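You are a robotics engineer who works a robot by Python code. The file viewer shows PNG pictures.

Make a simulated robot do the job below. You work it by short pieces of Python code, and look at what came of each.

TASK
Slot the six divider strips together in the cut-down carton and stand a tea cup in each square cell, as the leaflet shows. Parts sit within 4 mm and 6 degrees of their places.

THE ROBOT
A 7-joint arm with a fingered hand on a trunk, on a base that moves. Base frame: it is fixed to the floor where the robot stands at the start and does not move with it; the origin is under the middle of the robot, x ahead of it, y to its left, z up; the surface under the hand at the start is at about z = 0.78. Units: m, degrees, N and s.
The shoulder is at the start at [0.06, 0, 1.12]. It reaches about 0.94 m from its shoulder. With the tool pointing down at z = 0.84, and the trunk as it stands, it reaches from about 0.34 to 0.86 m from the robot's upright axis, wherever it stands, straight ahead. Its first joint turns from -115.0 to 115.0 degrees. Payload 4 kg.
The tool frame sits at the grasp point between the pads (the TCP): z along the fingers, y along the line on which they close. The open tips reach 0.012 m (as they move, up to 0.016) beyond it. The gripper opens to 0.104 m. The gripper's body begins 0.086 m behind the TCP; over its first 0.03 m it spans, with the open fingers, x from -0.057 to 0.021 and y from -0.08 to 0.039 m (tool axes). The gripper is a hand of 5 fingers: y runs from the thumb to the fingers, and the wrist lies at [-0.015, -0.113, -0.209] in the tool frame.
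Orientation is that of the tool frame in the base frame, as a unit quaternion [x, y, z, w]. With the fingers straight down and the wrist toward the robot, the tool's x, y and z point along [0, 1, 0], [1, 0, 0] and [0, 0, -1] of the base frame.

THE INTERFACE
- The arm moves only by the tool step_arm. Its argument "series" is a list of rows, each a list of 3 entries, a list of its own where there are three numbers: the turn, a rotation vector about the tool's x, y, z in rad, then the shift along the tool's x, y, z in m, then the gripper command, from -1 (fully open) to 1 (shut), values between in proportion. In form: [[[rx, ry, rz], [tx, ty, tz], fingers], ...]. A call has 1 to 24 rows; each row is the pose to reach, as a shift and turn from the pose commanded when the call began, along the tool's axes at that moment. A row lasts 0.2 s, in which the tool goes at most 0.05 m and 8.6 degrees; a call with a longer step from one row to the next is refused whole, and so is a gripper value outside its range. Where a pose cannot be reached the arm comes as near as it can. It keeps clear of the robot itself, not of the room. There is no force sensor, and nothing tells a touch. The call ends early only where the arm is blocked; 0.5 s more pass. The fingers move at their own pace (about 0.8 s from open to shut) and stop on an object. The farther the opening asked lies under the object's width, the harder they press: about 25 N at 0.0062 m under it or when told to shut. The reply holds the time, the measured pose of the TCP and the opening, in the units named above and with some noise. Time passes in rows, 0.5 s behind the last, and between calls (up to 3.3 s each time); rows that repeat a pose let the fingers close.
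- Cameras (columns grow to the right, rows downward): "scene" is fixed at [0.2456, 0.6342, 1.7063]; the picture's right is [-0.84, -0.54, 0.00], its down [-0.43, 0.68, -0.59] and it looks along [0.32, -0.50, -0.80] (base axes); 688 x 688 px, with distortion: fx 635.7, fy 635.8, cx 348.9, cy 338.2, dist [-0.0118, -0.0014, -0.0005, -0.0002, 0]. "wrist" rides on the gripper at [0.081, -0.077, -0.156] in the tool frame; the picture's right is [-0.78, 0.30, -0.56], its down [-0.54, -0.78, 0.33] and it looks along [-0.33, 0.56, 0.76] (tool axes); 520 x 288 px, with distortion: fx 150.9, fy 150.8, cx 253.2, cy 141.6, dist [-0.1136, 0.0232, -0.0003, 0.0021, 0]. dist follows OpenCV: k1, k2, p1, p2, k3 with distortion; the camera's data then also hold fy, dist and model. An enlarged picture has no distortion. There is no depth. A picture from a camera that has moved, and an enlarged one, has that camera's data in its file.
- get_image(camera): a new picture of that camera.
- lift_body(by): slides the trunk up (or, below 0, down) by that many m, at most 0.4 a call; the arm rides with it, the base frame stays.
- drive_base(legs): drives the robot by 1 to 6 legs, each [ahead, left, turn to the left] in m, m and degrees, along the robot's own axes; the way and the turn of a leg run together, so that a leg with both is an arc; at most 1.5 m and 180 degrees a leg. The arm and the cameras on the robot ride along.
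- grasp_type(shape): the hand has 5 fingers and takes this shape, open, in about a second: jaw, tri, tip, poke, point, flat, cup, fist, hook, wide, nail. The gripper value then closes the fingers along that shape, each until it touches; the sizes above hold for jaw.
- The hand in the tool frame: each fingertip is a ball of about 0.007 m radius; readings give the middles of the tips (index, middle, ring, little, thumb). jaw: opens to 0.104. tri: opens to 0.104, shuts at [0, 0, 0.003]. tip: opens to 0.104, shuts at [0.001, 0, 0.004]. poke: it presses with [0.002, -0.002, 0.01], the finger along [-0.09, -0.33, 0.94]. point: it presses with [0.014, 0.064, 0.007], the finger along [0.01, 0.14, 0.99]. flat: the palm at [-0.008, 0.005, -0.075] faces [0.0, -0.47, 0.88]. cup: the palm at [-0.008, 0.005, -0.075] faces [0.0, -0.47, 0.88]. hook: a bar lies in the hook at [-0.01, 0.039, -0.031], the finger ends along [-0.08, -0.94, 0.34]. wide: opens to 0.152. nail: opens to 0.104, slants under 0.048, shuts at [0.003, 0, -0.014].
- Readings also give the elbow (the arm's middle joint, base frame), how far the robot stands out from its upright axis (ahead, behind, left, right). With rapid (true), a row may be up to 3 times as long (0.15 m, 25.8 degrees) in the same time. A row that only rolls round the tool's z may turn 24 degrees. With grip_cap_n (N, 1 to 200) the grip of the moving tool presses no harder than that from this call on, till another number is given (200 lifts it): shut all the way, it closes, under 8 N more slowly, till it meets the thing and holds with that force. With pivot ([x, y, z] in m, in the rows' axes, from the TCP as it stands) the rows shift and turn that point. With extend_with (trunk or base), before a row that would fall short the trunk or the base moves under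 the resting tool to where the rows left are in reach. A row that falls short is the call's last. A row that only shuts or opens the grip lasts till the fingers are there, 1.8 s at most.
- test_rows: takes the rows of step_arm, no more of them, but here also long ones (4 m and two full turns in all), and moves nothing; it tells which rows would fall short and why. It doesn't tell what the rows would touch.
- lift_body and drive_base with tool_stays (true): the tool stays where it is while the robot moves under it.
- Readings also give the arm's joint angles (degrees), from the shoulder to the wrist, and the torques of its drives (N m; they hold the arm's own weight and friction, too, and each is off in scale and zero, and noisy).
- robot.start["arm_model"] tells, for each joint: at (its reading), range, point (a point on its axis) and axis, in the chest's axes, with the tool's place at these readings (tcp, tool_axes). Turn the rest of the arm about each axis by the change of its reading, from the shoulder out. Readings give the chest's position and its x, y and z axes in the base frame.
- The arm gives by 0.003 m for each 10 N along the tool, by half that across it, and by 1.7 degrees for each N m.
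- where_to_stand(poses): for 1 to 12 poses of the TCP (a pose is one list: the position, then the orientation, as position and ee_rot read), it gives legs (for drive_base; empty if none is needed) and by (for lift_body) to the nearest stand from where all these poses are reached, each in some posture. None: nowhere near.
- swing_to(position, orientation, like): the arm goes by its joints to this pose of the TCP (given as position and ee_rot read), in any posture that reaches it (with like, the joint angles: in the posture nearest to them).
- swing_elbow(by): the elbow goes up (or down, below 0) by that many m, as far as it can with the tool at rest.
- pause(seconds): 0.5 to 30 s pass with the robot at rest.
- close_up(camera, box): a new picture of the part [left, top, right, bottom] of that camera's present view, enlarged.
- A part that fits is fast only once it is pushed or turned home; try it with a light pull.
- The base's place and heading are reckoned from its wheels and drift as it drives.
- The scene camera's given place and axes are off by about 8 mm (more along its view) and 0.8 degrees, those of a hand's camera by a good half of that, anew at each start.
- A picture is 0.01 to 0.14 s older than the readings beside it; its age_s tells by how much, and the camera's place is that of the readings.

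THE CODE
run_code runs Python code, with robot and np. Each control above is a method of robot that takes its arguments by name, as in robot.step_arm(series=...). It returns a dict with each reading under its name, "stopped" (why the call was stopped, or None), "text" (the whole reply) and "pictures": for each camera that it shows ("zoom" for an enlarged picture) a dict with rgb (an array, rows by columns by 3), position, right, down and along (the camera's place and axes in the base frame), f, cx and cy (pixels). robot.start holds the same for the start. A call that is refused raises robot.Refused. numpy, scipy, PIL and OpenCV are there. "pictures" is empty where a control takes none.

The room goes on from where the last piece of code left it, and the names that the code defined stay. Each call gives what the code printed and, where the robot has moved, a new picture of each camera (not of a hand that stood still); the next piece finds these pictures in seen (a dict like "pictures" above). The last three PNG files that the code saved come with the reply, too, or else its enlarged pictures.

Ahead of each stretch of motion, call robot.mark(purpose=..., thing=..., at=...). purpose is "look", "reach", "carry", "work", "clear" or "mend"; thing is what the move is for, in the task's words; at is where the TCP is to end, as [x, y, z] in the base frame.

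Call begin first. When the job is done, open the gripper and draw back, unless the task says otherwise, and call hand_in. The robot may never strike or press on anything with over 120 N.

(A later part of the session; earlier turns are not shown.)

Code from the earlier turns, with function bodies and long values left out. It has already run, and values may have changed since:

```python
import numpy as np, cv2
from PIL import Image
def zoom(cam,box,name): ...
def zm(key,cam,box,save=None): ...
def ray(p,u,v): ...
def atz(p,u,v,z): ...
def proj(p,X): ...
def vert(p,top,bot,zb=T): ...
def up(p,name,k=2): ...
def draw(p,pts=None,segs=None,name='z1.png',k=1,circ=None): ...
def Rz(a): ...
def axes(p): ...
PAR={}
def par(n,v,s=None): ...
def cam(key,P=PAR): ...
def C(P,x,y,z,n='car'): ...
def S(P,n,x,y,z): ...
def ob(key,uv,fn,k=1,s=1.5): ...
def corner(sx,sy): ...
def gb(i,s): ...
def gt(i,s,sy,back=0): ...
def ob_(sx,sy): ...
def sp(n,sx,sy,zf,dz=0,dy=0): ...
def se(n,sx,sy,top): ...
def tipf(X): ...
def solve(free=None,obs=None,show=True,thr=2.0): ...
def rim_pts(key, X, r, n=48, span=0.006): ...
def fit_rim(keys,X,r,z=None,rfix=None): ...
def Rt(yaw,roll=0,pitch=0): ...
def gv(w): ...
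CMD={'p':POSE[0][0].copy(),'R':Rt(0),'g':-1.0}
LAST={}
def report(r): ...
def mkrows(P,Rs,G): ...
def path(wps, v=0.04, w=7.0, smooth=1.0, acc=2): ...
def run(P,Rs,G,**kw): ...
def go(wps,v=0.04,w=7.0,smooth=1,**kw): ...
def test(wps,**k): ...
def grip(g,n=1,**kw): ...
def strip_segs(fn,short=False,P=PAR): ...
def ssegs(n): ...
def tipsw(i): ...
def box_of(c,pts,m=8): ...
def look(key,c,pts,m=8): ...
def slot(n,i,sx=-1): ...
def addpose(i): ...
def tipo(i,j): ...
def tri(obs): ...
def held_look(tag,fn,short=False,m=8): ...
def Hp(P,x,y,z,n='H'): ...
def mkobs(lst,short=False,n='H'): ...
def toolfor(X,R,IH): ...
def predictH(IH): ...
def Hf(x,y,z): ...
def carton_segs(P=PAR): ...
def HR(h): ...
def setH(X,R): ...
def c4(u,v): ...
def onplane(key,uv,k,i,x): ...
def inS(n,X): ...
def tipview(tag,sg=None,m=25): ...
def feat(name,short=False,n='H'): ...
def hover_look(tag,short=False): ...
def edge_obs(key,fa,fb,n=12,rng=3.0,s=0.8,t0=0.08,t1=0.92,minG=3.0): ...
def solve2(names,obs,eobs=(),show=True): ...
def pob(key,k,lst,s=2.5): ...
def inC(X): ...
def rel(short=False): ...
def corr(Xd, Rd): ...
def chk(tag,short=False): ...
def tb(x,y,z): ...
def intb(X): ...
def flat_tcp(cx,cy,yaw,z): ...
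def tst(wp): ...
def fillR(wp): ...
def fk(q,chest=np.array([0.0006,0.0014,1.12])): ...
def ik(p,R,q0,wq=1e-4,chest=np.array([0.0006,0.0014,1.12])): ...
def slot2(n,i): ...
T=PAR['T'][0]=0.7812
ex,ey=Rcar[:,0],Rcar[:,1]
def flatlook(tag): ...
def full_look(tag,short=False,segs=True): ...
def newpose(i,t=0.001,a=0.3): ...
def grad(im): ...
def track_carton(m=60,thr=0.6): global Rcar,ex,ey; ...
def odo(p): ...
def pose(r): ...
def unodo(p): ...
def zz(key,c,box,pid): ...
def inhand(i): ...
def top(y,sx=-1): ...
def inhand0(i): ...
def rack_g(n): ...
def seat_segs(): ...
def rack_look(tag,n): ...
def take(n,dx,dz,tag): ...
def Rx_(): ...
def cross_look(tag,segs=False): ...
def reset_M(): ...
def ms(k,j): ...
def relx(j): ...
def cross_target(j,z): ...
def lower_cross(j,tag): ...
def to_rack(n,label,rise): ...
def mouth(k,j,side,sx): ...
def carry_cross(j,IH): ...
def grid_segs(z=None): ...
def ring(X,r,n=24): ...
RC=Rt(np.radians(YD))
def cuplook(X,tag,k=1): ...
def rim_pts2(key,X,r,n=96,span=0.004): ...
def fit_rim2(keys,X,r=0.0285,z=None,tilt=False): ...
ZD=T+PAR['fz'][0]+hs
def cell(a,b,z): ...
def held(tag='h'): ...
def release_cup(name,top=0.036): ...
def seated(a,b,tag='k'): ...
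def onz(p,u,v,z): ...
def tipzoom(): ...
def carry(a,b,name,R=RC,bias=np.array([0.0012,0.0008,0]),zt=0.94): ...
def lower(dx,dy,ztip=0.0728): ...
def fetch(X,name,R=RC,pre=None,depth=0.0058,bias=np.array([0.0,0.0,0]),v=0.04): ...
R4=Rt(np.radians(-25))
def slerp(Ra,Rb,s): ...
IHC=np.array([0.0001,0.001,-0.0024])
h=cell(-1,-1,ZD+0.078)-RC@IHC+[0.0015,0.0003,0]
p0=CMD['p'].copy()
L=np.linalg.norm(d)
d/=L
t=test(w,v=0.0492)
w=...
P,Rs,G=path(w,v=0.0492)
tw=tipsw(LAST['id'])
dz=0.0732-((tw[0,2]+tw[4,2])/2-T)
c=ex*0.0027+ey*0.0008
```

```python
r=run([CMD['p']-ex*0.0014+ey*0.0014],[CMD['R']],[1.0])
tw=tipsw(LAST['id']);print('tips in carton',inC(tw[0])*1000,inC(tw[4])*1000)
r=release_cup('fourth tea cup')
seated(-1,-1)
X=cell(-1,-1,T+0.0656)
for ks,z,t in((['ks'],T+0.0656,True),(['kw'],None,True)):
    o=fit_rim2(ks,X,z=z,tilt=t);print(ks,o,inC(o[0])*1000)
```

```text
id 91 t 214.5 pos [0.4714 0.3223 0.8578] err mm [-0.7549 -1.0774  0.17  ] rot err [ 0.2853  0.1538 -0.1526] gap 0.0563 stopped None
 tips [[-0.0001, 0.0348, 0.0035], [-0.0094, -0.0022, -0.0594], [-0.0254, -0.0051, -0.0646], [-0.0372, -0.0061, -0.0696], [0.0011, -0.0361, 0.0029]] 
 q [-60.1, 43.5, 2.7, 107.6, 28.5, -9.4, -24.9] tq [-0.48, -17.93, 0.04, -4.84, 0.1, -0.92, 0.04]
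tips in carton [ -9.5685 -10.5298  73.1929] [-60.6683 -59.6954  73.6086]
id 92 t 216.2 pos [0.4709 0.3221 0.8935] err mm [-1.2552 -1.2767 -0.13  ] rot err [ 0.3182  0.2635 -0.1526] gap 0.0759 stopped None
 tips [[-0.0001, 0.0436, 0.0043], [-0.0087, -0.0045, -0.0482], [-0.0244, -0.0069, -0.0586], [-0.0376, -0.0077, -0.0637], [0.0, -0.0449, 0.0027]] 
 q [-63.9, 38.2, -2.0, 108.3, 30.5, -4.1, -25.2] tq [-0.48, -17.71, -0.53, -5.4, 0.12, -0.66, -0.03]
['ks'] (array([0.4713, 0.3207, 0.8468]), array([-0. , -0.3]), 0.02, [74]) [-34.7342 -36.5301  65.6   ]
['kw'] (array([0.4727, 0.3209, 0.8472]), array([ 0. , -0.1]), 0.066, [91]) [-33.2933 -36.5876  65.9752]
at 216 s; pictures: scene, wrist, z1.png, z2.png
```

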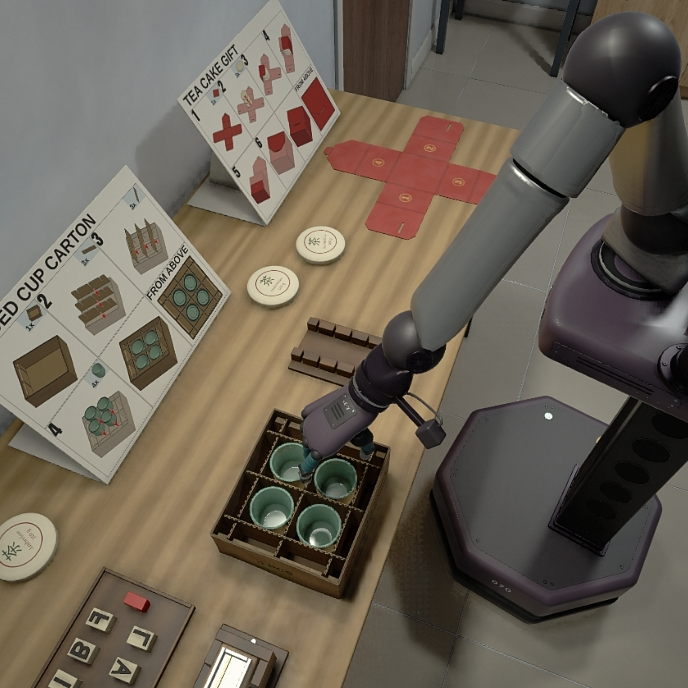

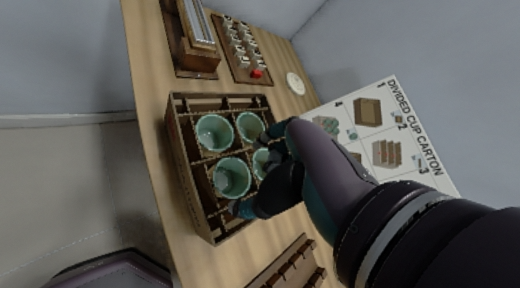

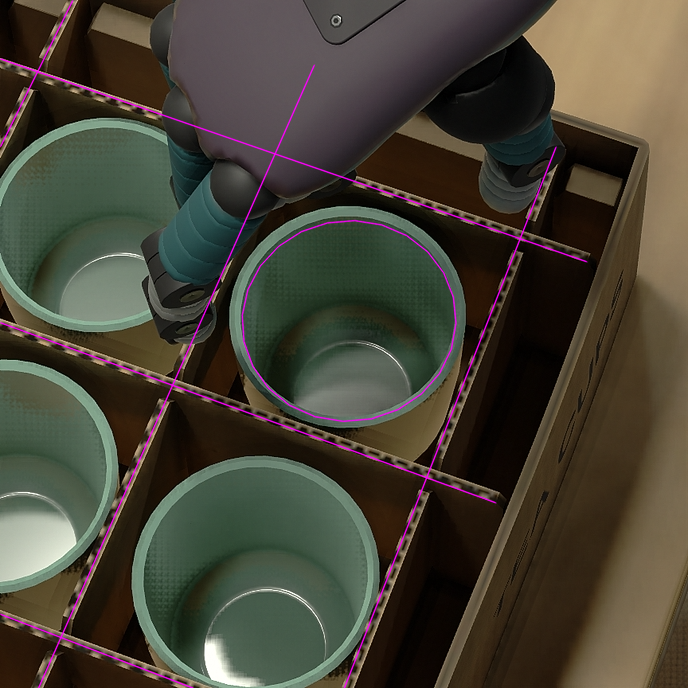

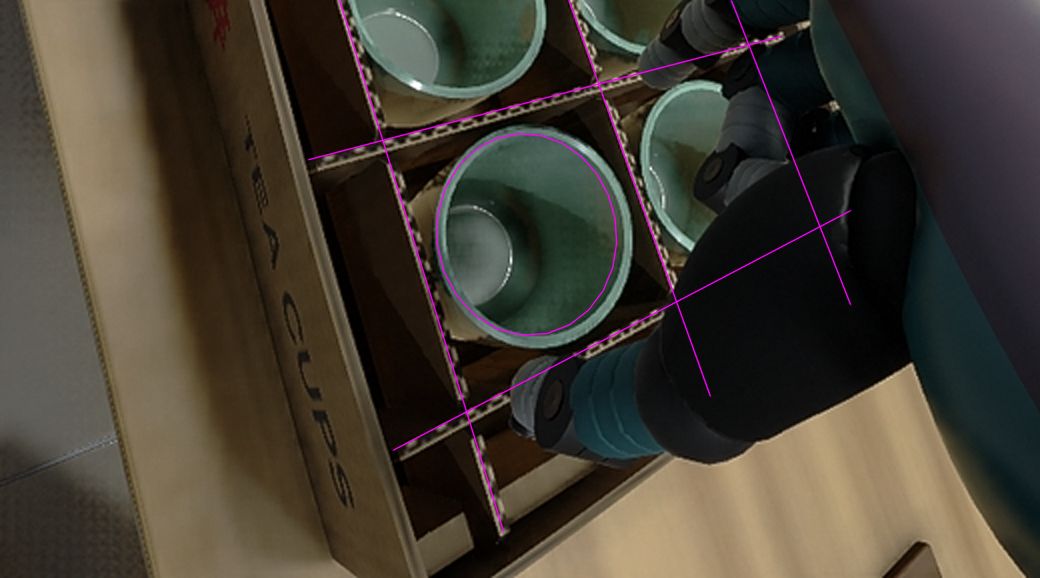

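```python
tipL=np.array([0.0,0.0515,0.0042])
tgt=C(PAR,-0.0623,0.0620,0.086)
h=tgt-RC@tipL+[0.0015,0.0008,0]
w=[(np.r_[h[:2]+(CMD['p']-h)[:2]*0.1,0.893],None,gv(0.088),0.03),(h,None,None,0.012)]
t=test(w);print(t)
if t.startswith('every'):
    robot.mark(purpose='mend',thing='third tea cup, to centre it in its cell',at=h.tolist())
    r=go(w)
    tw=tipsw(LAST['id']);print('tips in carton',inC(tw[0])*1000,inC(tw[4])*1000)
def nudgelook():
    tw=tipsw(LAST['id']);X=cell(-1,1,T+0.0656)
    look('ks','scene',[X+[i,j,c] for i in(-.045,.045) for j in(-.045,.045) for c in(0.015,-0.005)])
    look('kw','wrist',[X+[i,j,c] for i in(-.04,.04) for j in(-.04,.04) for c in(0.02,-0.005)])
    for ks,z,t in((['ks'],T+0.0656,True),(['kw'],None,True)):
        try: o=fit_rim2(ks,X,z=z,tilt=t);print(ks,o,'off',(inC(o[0])-inC(X))*1000)
        except Exception as e: print(e)
    for c,n in(('s','z1.png'),('w','z2.png')):
        draw(cam('k'+c),segs=ring(X,0.0285)+grid_segs(),circ=[(tw[0],.007)],name=n,k=2)
nudgelook()
```

```text
every row is in reach
fingertips at the last pose, as now bent (base frame): [[0.417, 0.409, 0.867], [0.398, 0.364, 0.919], [0.41, 0.353, 0.929], [0.419, 0.345, 0.935], [0.368, 0.335, 0.868]]
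id 93 t 218.0 pos [0.3965 0.3675 0.8717] err mm [-1.0771 -1.8717  0.3   ] rot err [ 0.2853  0.1538 -0.1526] gap 0.0886 stopped None
 tips [[0.0005, 0.0507, 0.0043], [-0.0085, -0.0042, -0.0469], [-0.0248, -0.0077, -0.0562], [-0.0366, -0.0084, -0.0625], [0.0, -0.052, 0.0029]] 
 q [-85.9, 43.7, -14.8, 105.0, 39.9, -3.8, -19.0] tq [0.52, -17.55, -1.56, -5.0, -0.02, -0.86, 0.03]
tips in carton [-62.933   60.5807  86.3386] [-135.3723  -12.2259   87.4605]
['ks'] (array([0.4524, 0.3924, 0.8468]), array([ 0.2, -0.2]), 0.031, [52]) off [-3.1449  1.9549  0.    ]
['kw'] (array([0.4494, 0.3919, 0.8522]), array([1. , 1.4]), 0.051, [24]) off [-6.1759  2.1237  5.4465]
at 218 s; pictures: scene, wrist, z1.png, z2.png
```

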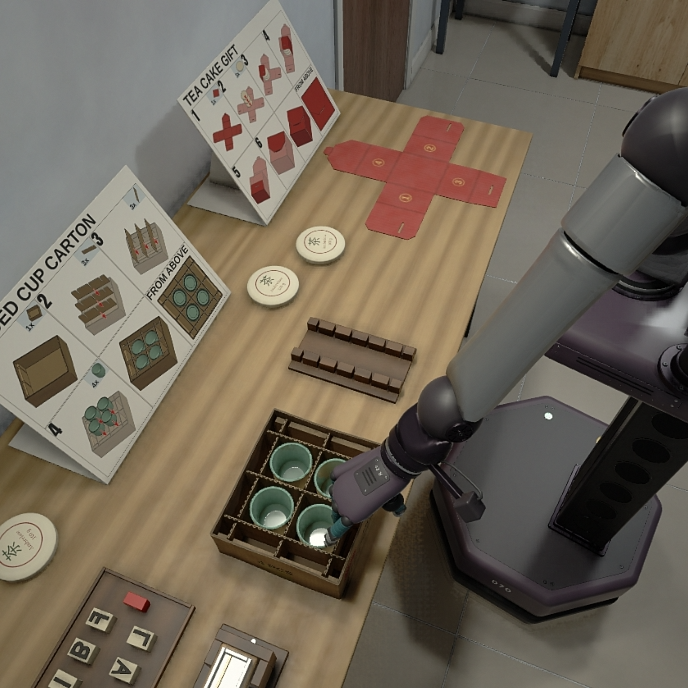

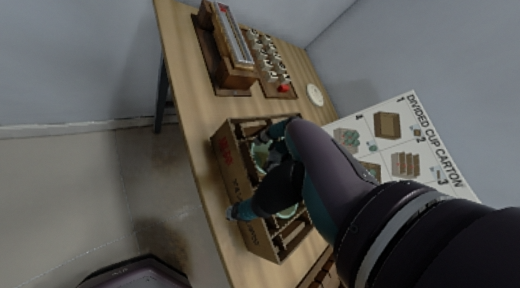

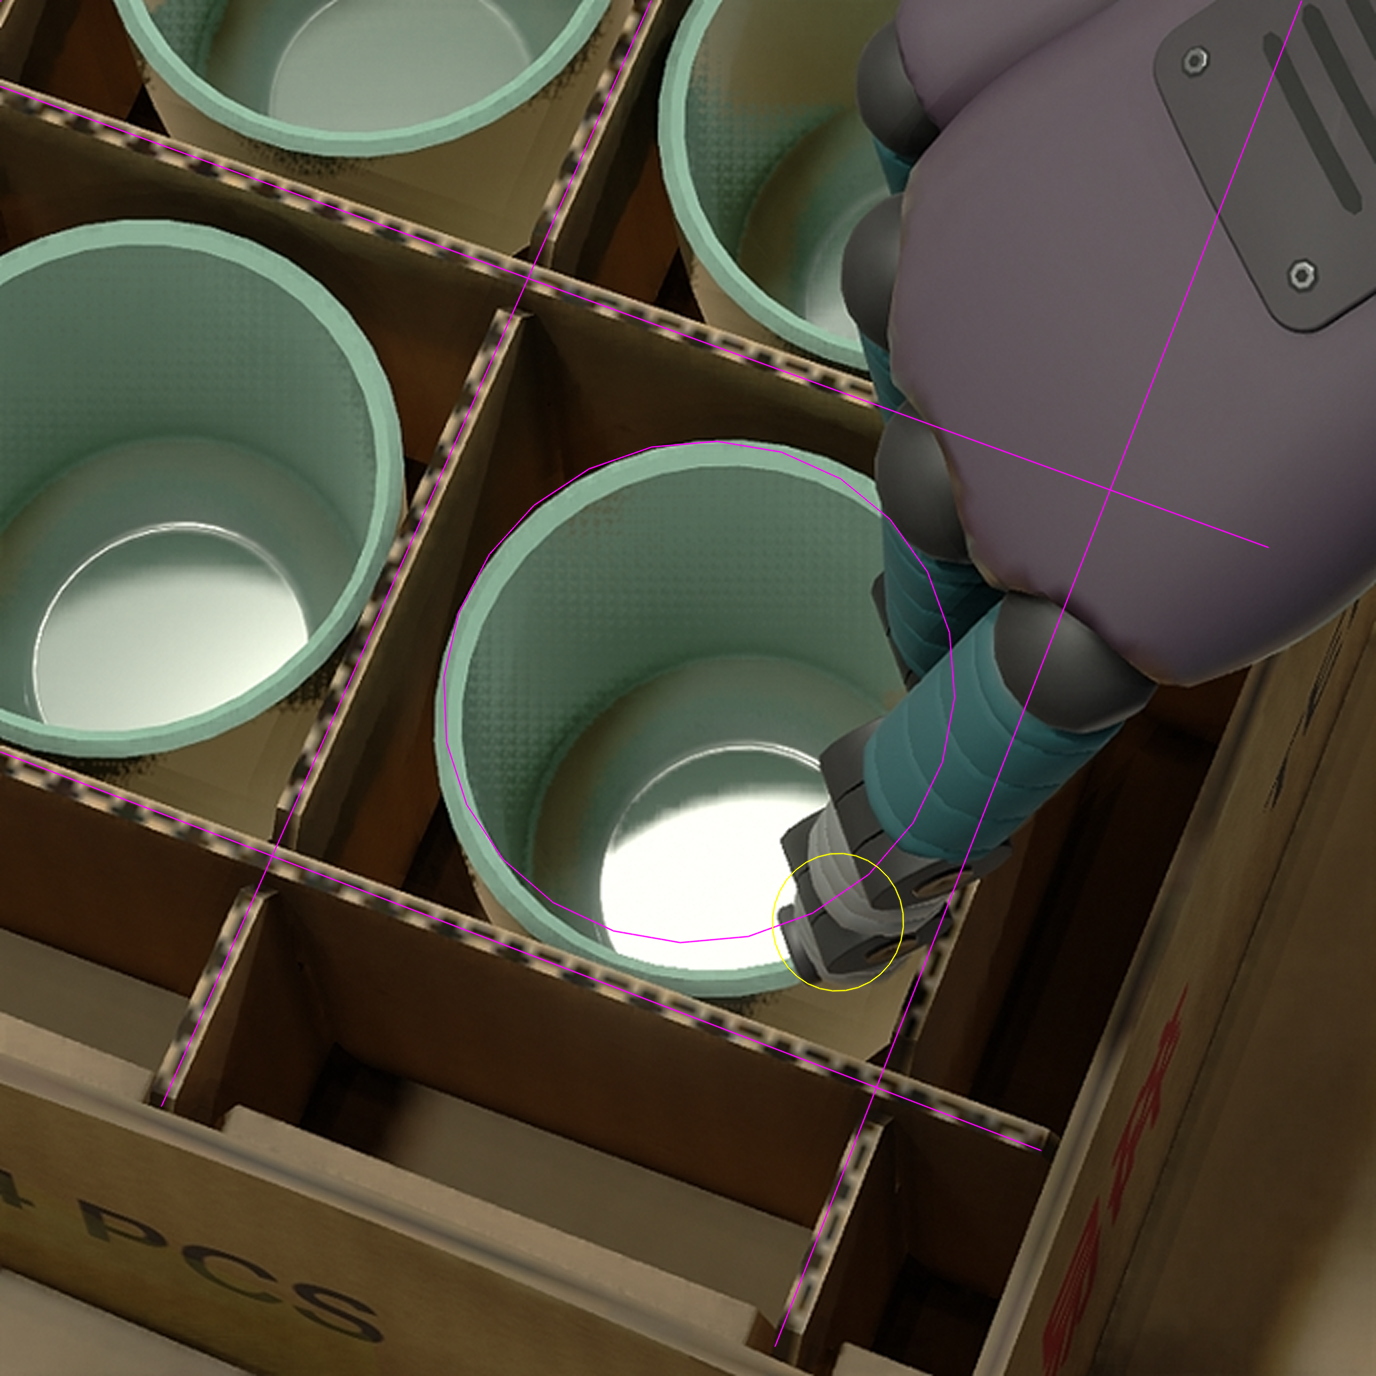

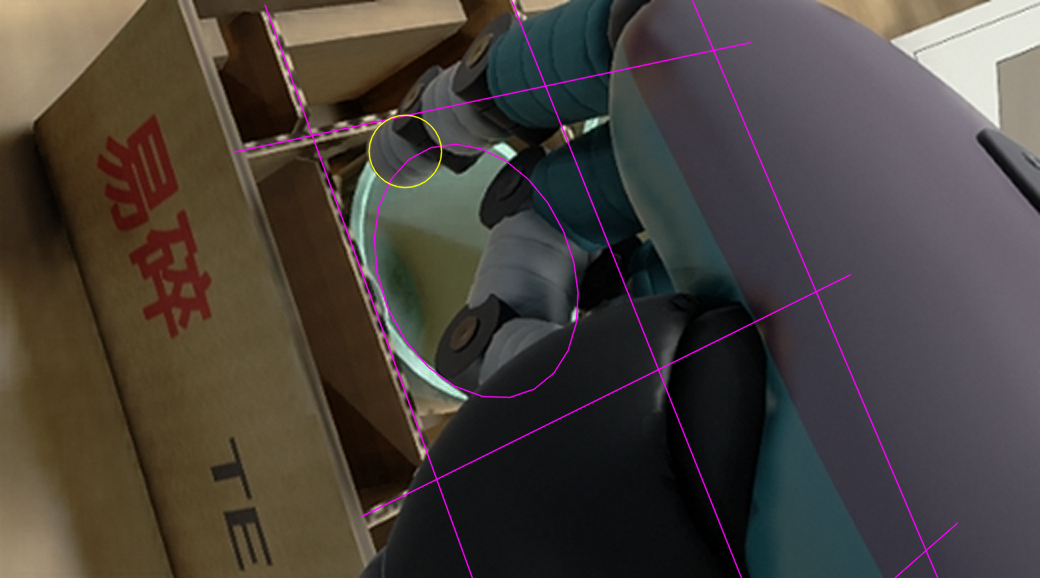

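```python
pa=CMD['p']-ex*0.0006+ey*0.0011+[0,0,-0.0154]
dd=ex*0.85-ey*0.53
robot.mark(purpose='mend',thing='third tea cup, to centre it in its cell',at=(pa+dd*0.003).tolist())
r=run([pa+[0,0,0.009],pa+[0,0,0.003],pa,pa+dd*0.0015,pa+dd*0.003],[CMD['R']]*5,[CMD['g']]*5)
tw=tipsw(LAST['id']);print('tips in carton',inC(tw[0])*1000,inC(tw[4])*1000)
nudgelook()
```

```text
id 94 t 219.6 pos [0.3975 0.3688 0.8577] err mm [-2.0842 -0.4889  1.7   ] rot err [ 0.044  -0.2525 -0.0428] gap 0.0876 stopped None
 tips [[0.0005, 0.0507, 0.0043], [-0.0085, -0.0042, -0.0469], [-0.0248, -0.0077, -0.0562], [-0.0366, -0.0084, -0.0625], [0.0, -0.052, 0.0029]] 
 q [-84.2, 45.7, -12.7, 104.4, 39.0, -6.0, -18.8] tq [0.33, -16.65, -2.05, -4.25, 0.16, -0.48, -0.1]
tips in carton [-61.7322  61.6937  72.3536] [-134.0394  -11.2446   73.4408]
['ks'] (array([0.4527, 0.3923, 0.8468]), array([-0.2, -0.1]), 0.036, [49]) off [-2.8677  1.7909  0.    ]
['kw'] (array([0.453 , 0.3916, 0.8504]), array([-0.9,  2. ]), 0.08, [9]) off [-2.7761  1.0665  3.5602]
at 220 s; pictures: scene, wrist, z1.png, z2.png
```

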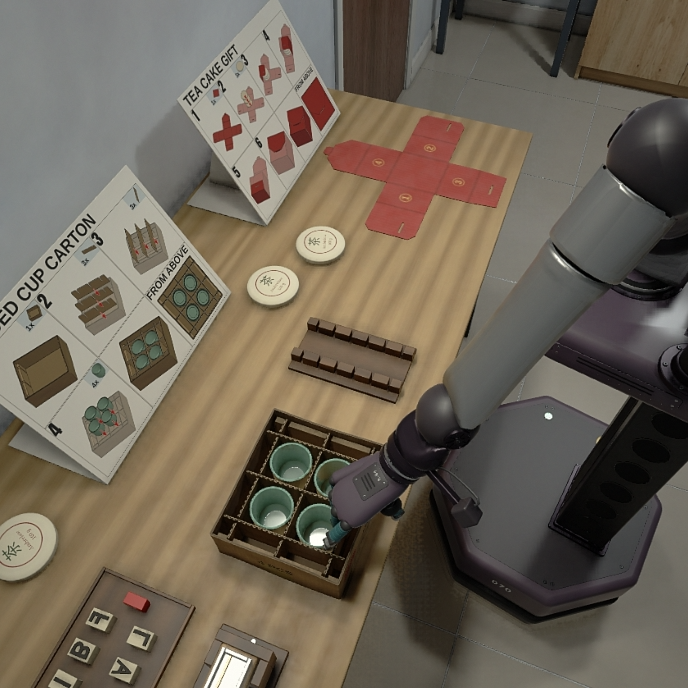

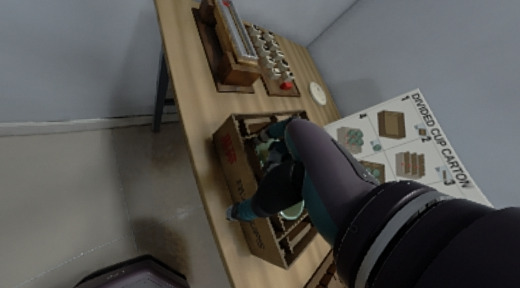

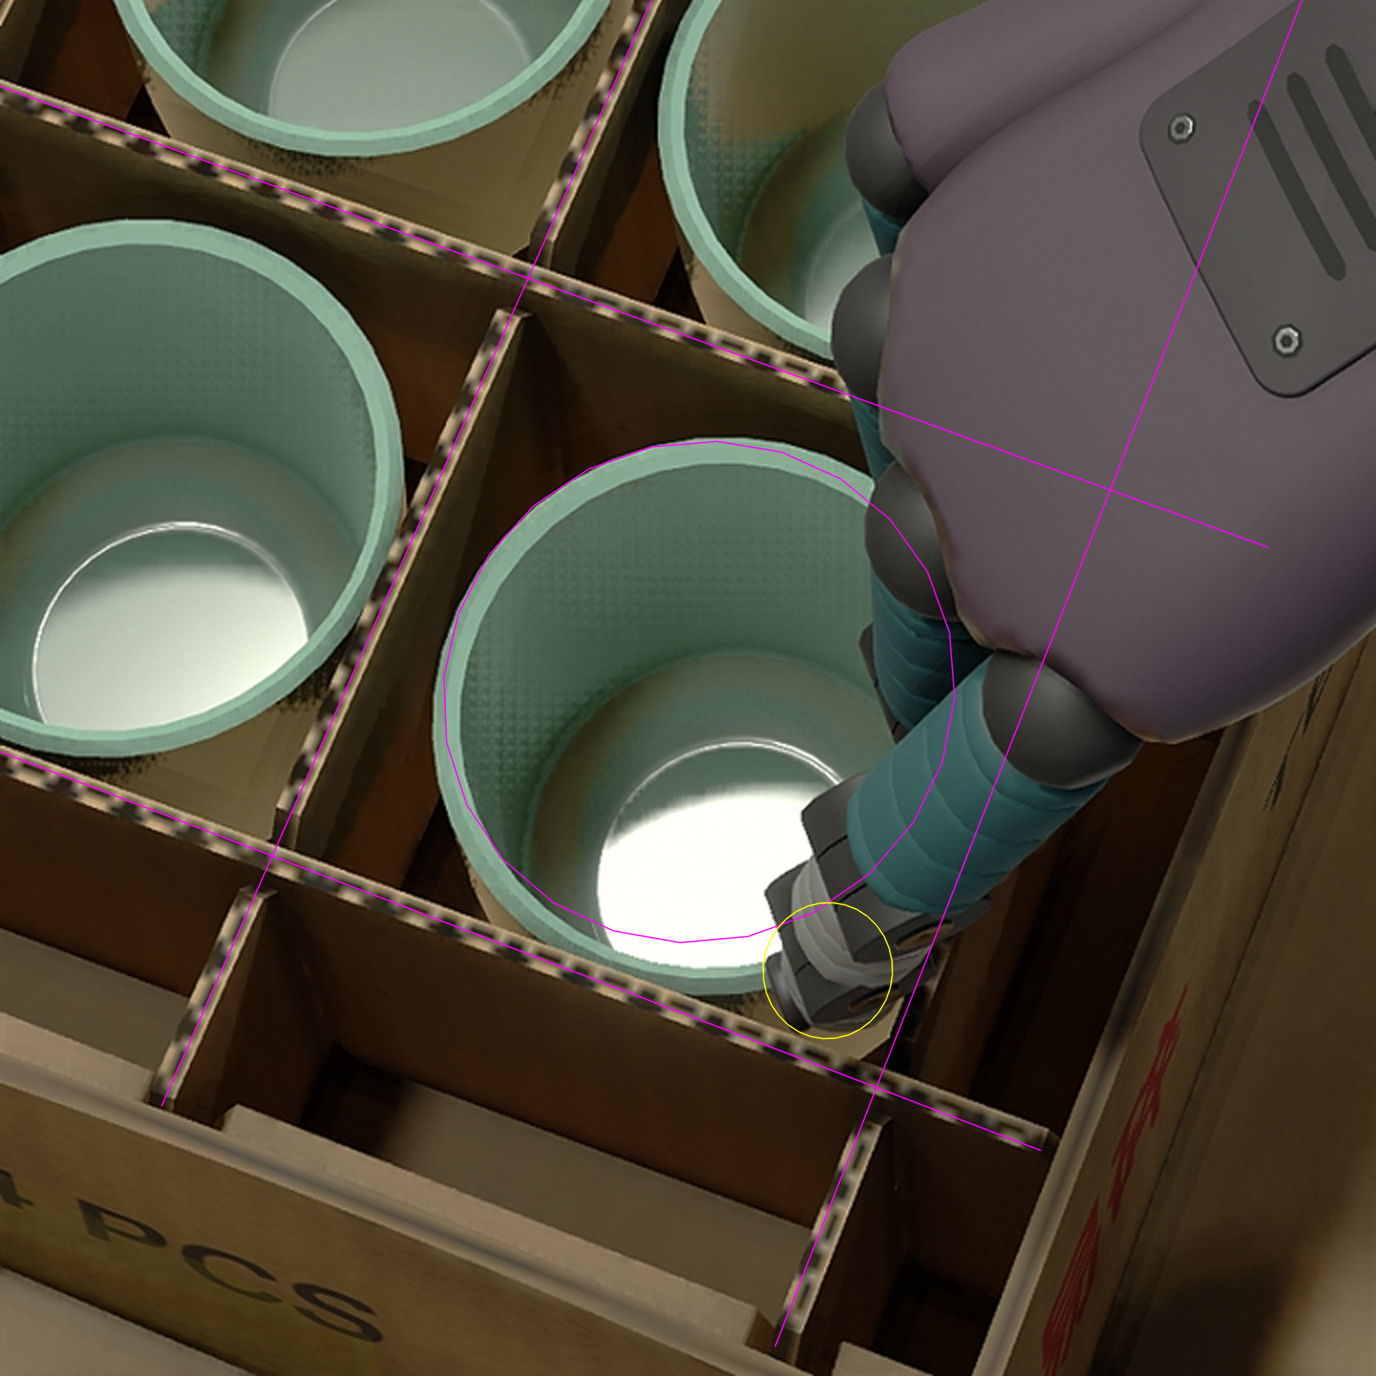

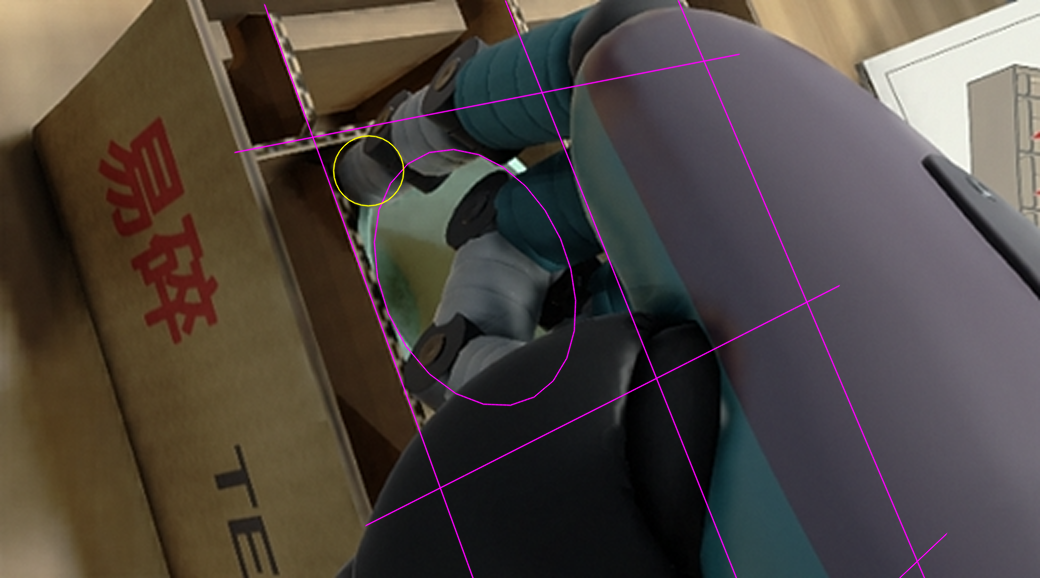

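```python
pb=CMD['p'].copy()
robot.mark(purpose='mend',thing='third tea cup, to centre it in its cell',at=(pb+dd*0.003).tolist())
r=run([pb+dd*0.0015,pb+dd*0.003],[CMD['R']]*2,[CMD['g']]*2)
tw=tipsw(LAST['id']);print('tips in carton',inC(tw[0])*1000,inC(tw[4])*1000)
nudgelook()
```

```text
id 95 t 220.4 pos [0.4006 0.3668 0.8574] err mm [-1.8064 -1.4535  1.4   ] rot err [ 0.2634 -0.3181  0.0998] gap 0.0895 stopped None
 tips [[0.0005, 0.0507, 0.0043], [-0.0085, -0.0042, -0.0469], [-0.0248, -0.0077, -0.0562], [-0.0366, -0.0084, -0.0625], [0.0, -0.052, 0.0029]] 
 q [-83.4, 45.7, -12.1, 104.5, 38.5, -6.2, -19.0] tq [1.19, -15.78, -2.28, -3.1, 0.03, -0.49, -0.1]
tips in carton [-59.1887  59.2056  72.2483] [-131.3153  -13.916    72.9419]
['ks'] (array([0.4551, 0.3912, 0.8468]), array([-0.2, -0.1]), 0.024, [49]) off [-0.7825  0.2478  0.    ]
['kw'] (array([0.4542, 0.3914, 0.8509]), array([1.3, 0.5]), 0.023, [16]) off [-1.5973  0.5964  4.0933]
at 220 s; pictures: scene, wrist, z1.png, z2.png
```

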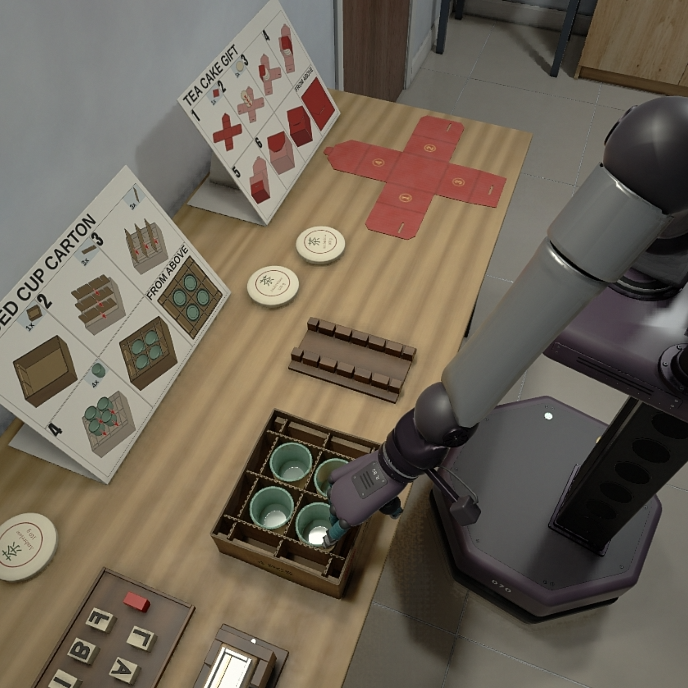

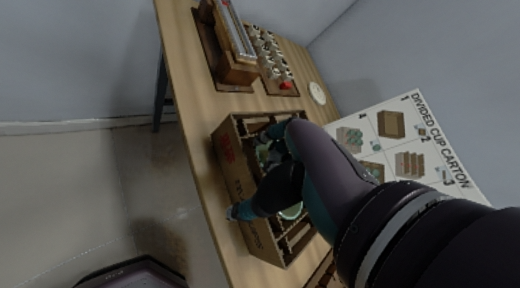

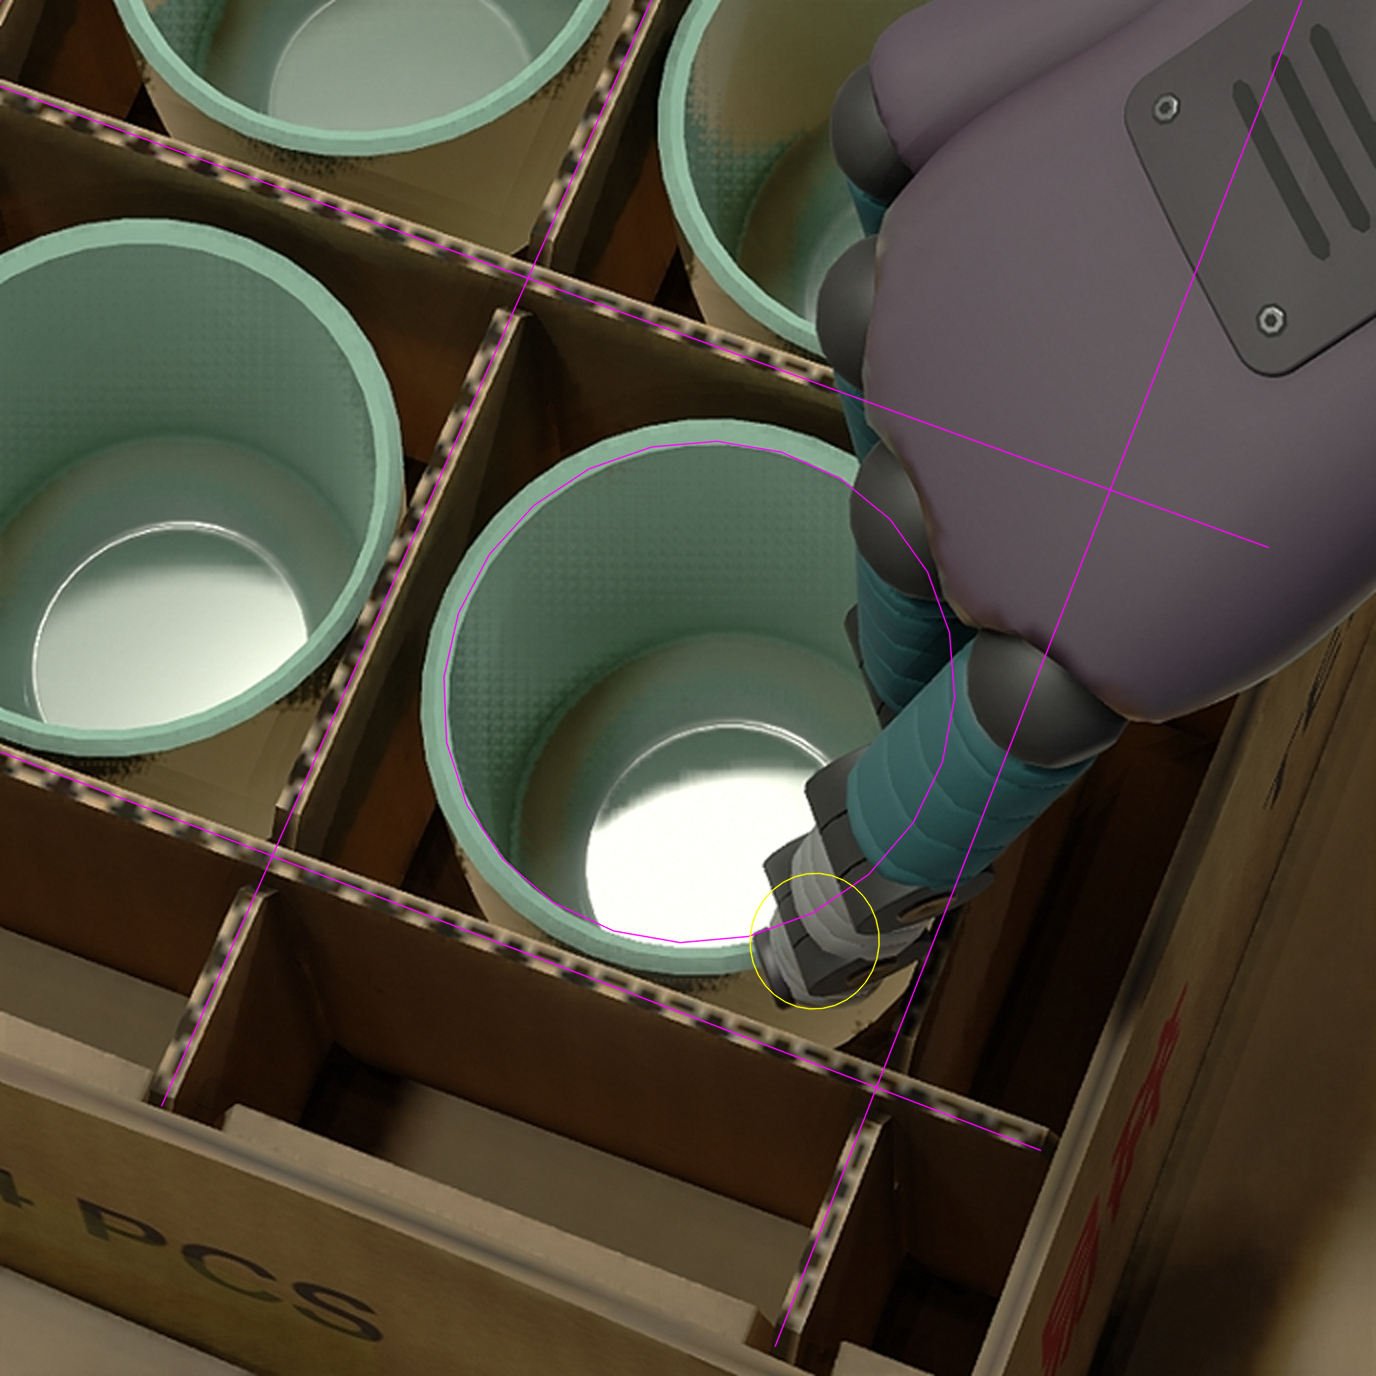

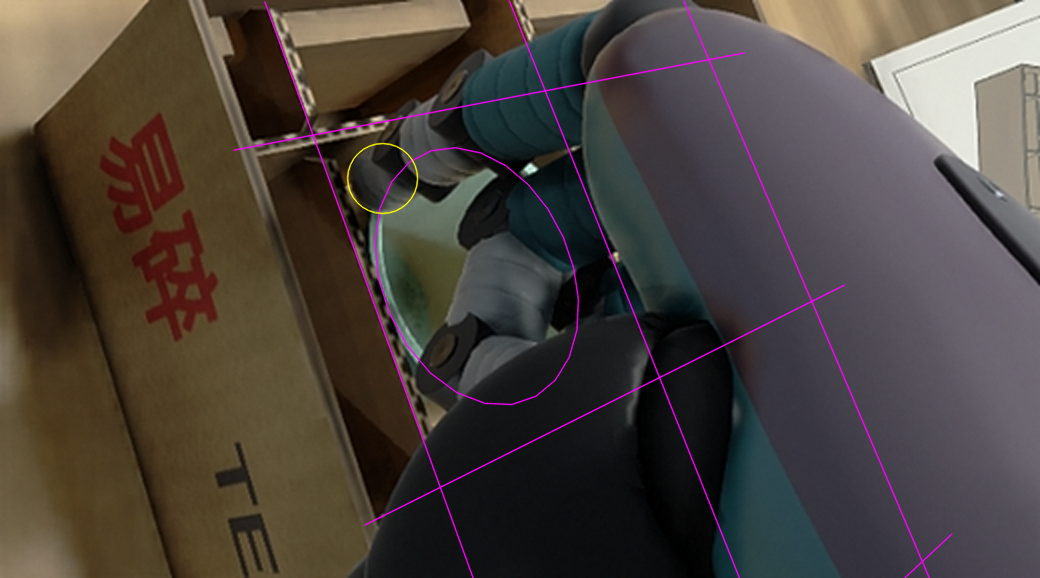

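```python
p0=CMD['p'].copy()
pe=np.array([0.45,0.17,1.0])
w=[(p0+[0,0,0.008],None,None,0.006),(p0+[0,0,0.06],None,-1.0,0.025),(pe,Rt(np.radians(45)),None,0.04)]
t=test(w);print(t[:100])
if t.startswith('every'):
    robot.mark(purpose='clear',thing='finished carton with the tea cups',at=pe.tolist())
    r=go(w)
track_carton(thr=0.75)
for a,b in((1,-1),(1,1),(-1,1),(-1,-1)):
    X=cell(a,b,T+0.0656)
    look('k','scene',[X+[i,j,c] for i in(-.045,.045) for j in(-.045,.045) for c in(0.0,)])
    o=fit_rim2(['k'],X,z=X[2],tilt=True);print((a,b),o,'off mm',(inC(o[0])-inC(X))*1000)
look('s1','scene',[C(PAR,x,y,z) for x in(-.1,.1) for y in (-.11,.11) for z in (0.06,0.08)])
draw(cam('s1'),segs=grid_segs(),name='z1.png',k=2)
look('w1','wrist',[C(PAR,x,y,z) for x in(-.1,.1) for y in (-.11,.11) for z in (0.0,0.08)])
draw(cam('w1'),name='z2.png',k=2)
p=zz('leaf','scene',[0,160,330,490],LAST['id']);Image.fromarray(p['rgb']).resize((1032,1032)).save('z3.png')
```

```text
every row is in reach
fingertips at the last pose, as now bent (base frame): [[0.481, 0.209, 0.996],
id 96 t 223.1 pos [0.4489 0.169  1.0003] err mm [-1.0578 -0.9973  0.3   ] rot err [ 0.1238 -0.2994  0.1516] gap 0.097 stopped None
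 tips [[0.0006, 0.0573, 0.0033], [-0.0085, -0.0042, -0.0469], [-0.0248, -0.0077, -0.0562], [-0.0366, -0.0084, -0.0625], [-0.0004, -0.0592, 0.0021]] 
 q [-113.5, 10.5, -60.8, 132.4, 25.6, 6.1, -13.7] tq [-0.48, -5.15, -1.39, -6.32, 0.05, -0.7, -0.02]
cA [16.  -8.4] 0.96 | cB [ 17.3 -13.7] 0.96 | cC [24.8 -8.4] 0.95 | cC [ 24.9 -10.9] 0.98 | cD [ 26.9 -15.3] 0.97 | cD [ 24.2 -10.7] 0.79 | 
carton shift from start mm/deg [-2.8116 -3.4566] 0.3214603290773092 6
(1, -1) (array([0.542 , 0.334 , 0.8468]), array([-0.1, -0.2]), 0.026, [84]) off mm [ 1.709  -2.2868  0.    ]
(1, 1) (array([0.5241, 0.4064, 0.8468]), array([-0.1, -0.2]), 0.029, [78]) off mm [-1.1356  1.1716  0.    ]
(-1, 1) (array([0.4558, 0.3901, 0.8468]), array([-0.1, -0.2]), 0.024, [78]) off mm [-0.2601 -0.9448  0.    ]
(-1, -1) (array([0.4714, 0.3207, 0.8468]), array([-0. , -0.3]), 0.022, [83]) off mm [ 0.9324 -0.9913  0.    ]
at 236 s; pictures: scene, wrist, z1.png, z2.png, z3.png
```

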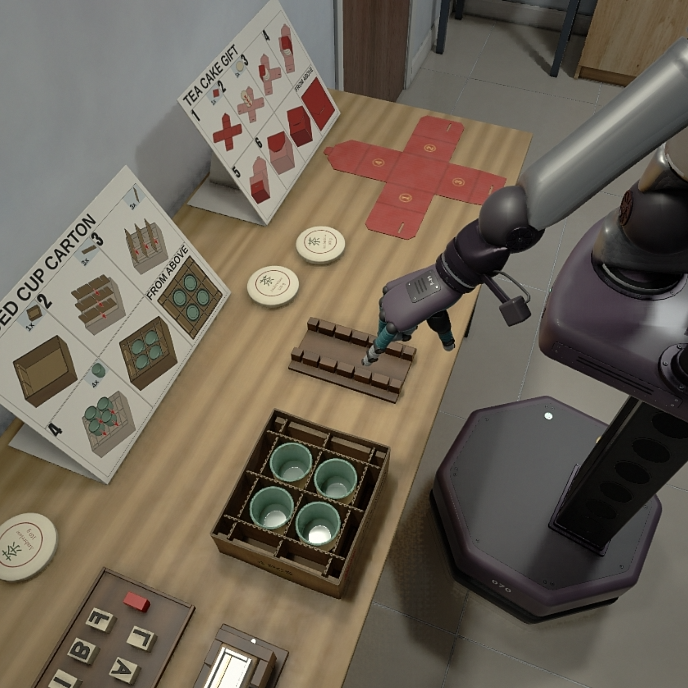

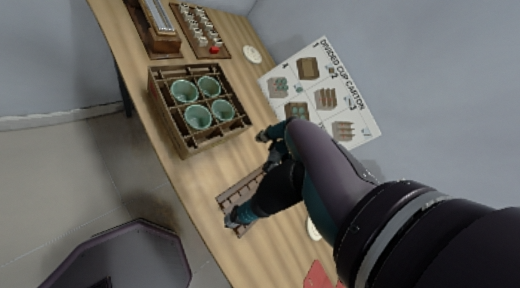

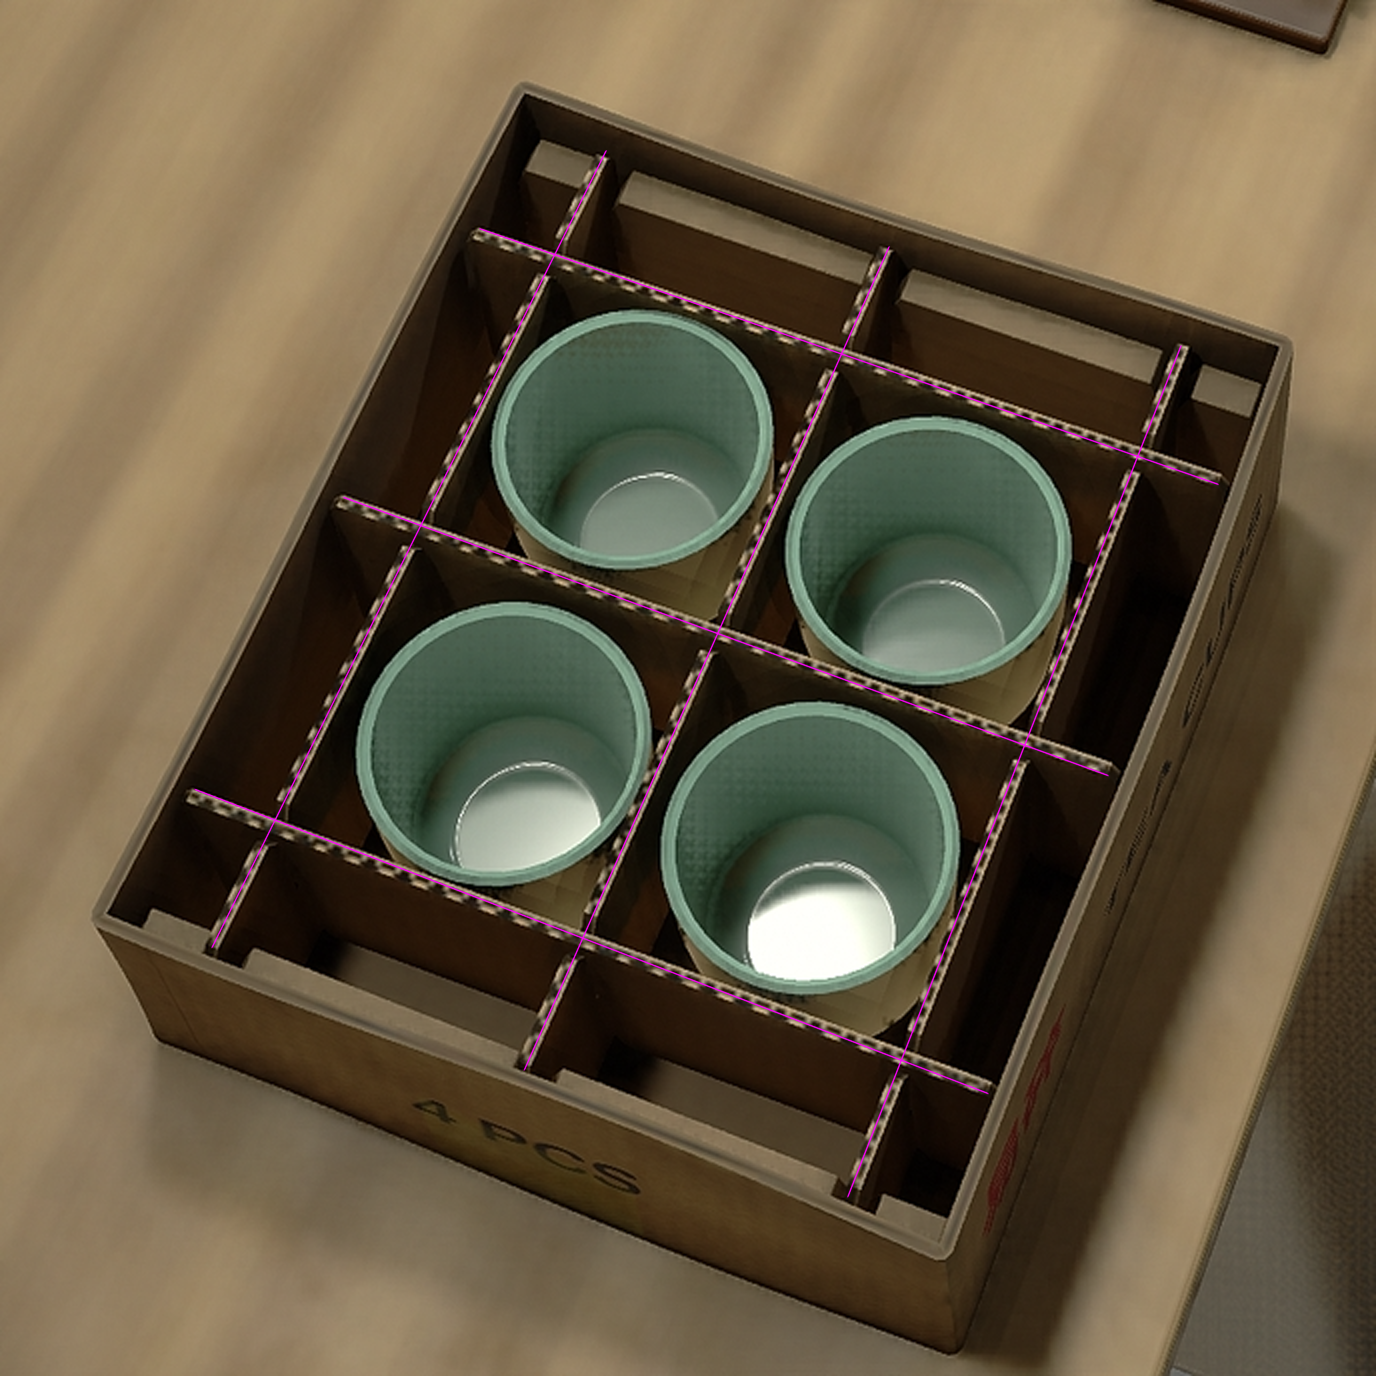

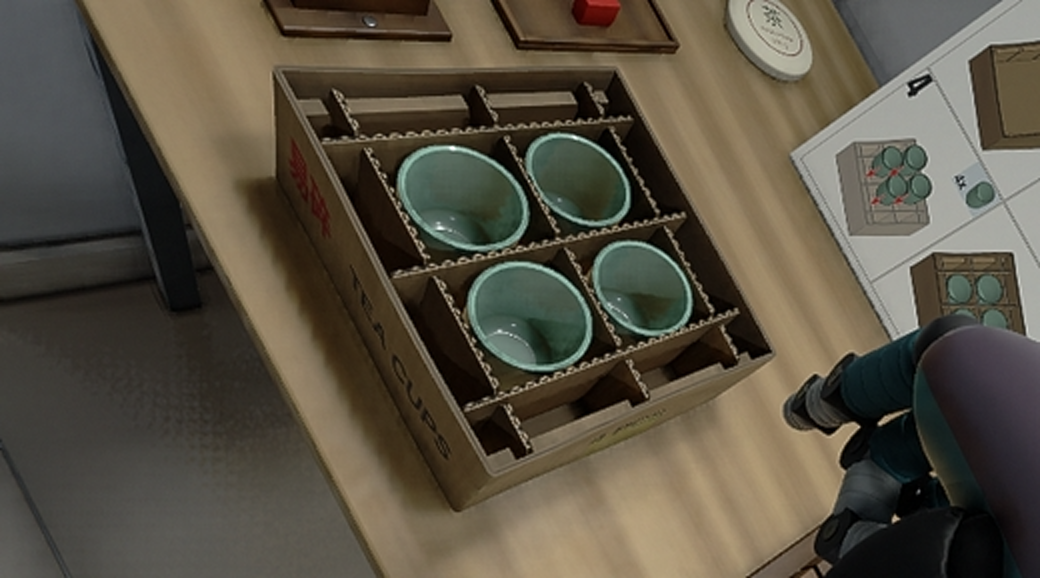

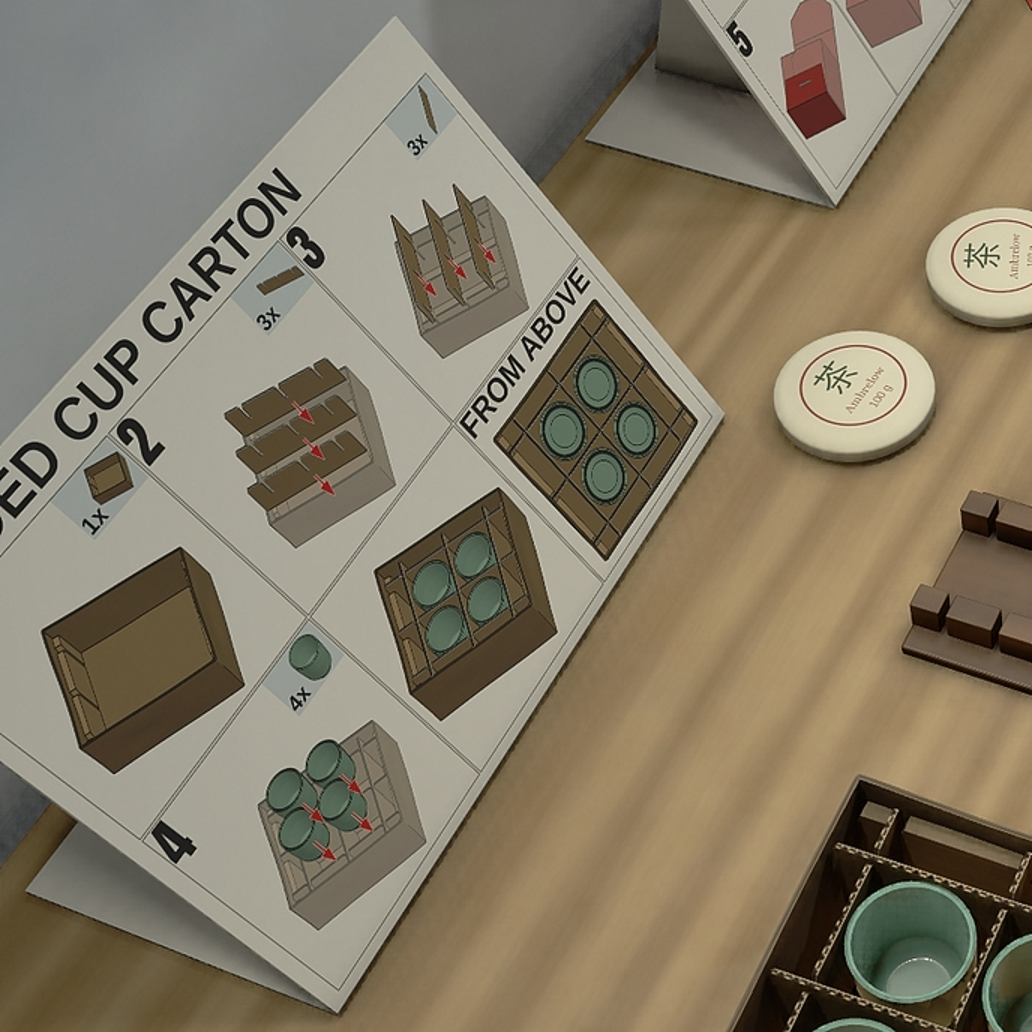

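```python
a=robot.start['pictures']['scene']['rgb'];b=robot.get_image(camera='scene')['pictures']['scene']['rgb']
mix=np.stack([a[:,:,1],b[:,:,1],b[:,:,1]],2)
Image.fromarray(np.hstack([a,mix])).save('z1.png')
```

```text
at 238 s; pictures: z1.png
```

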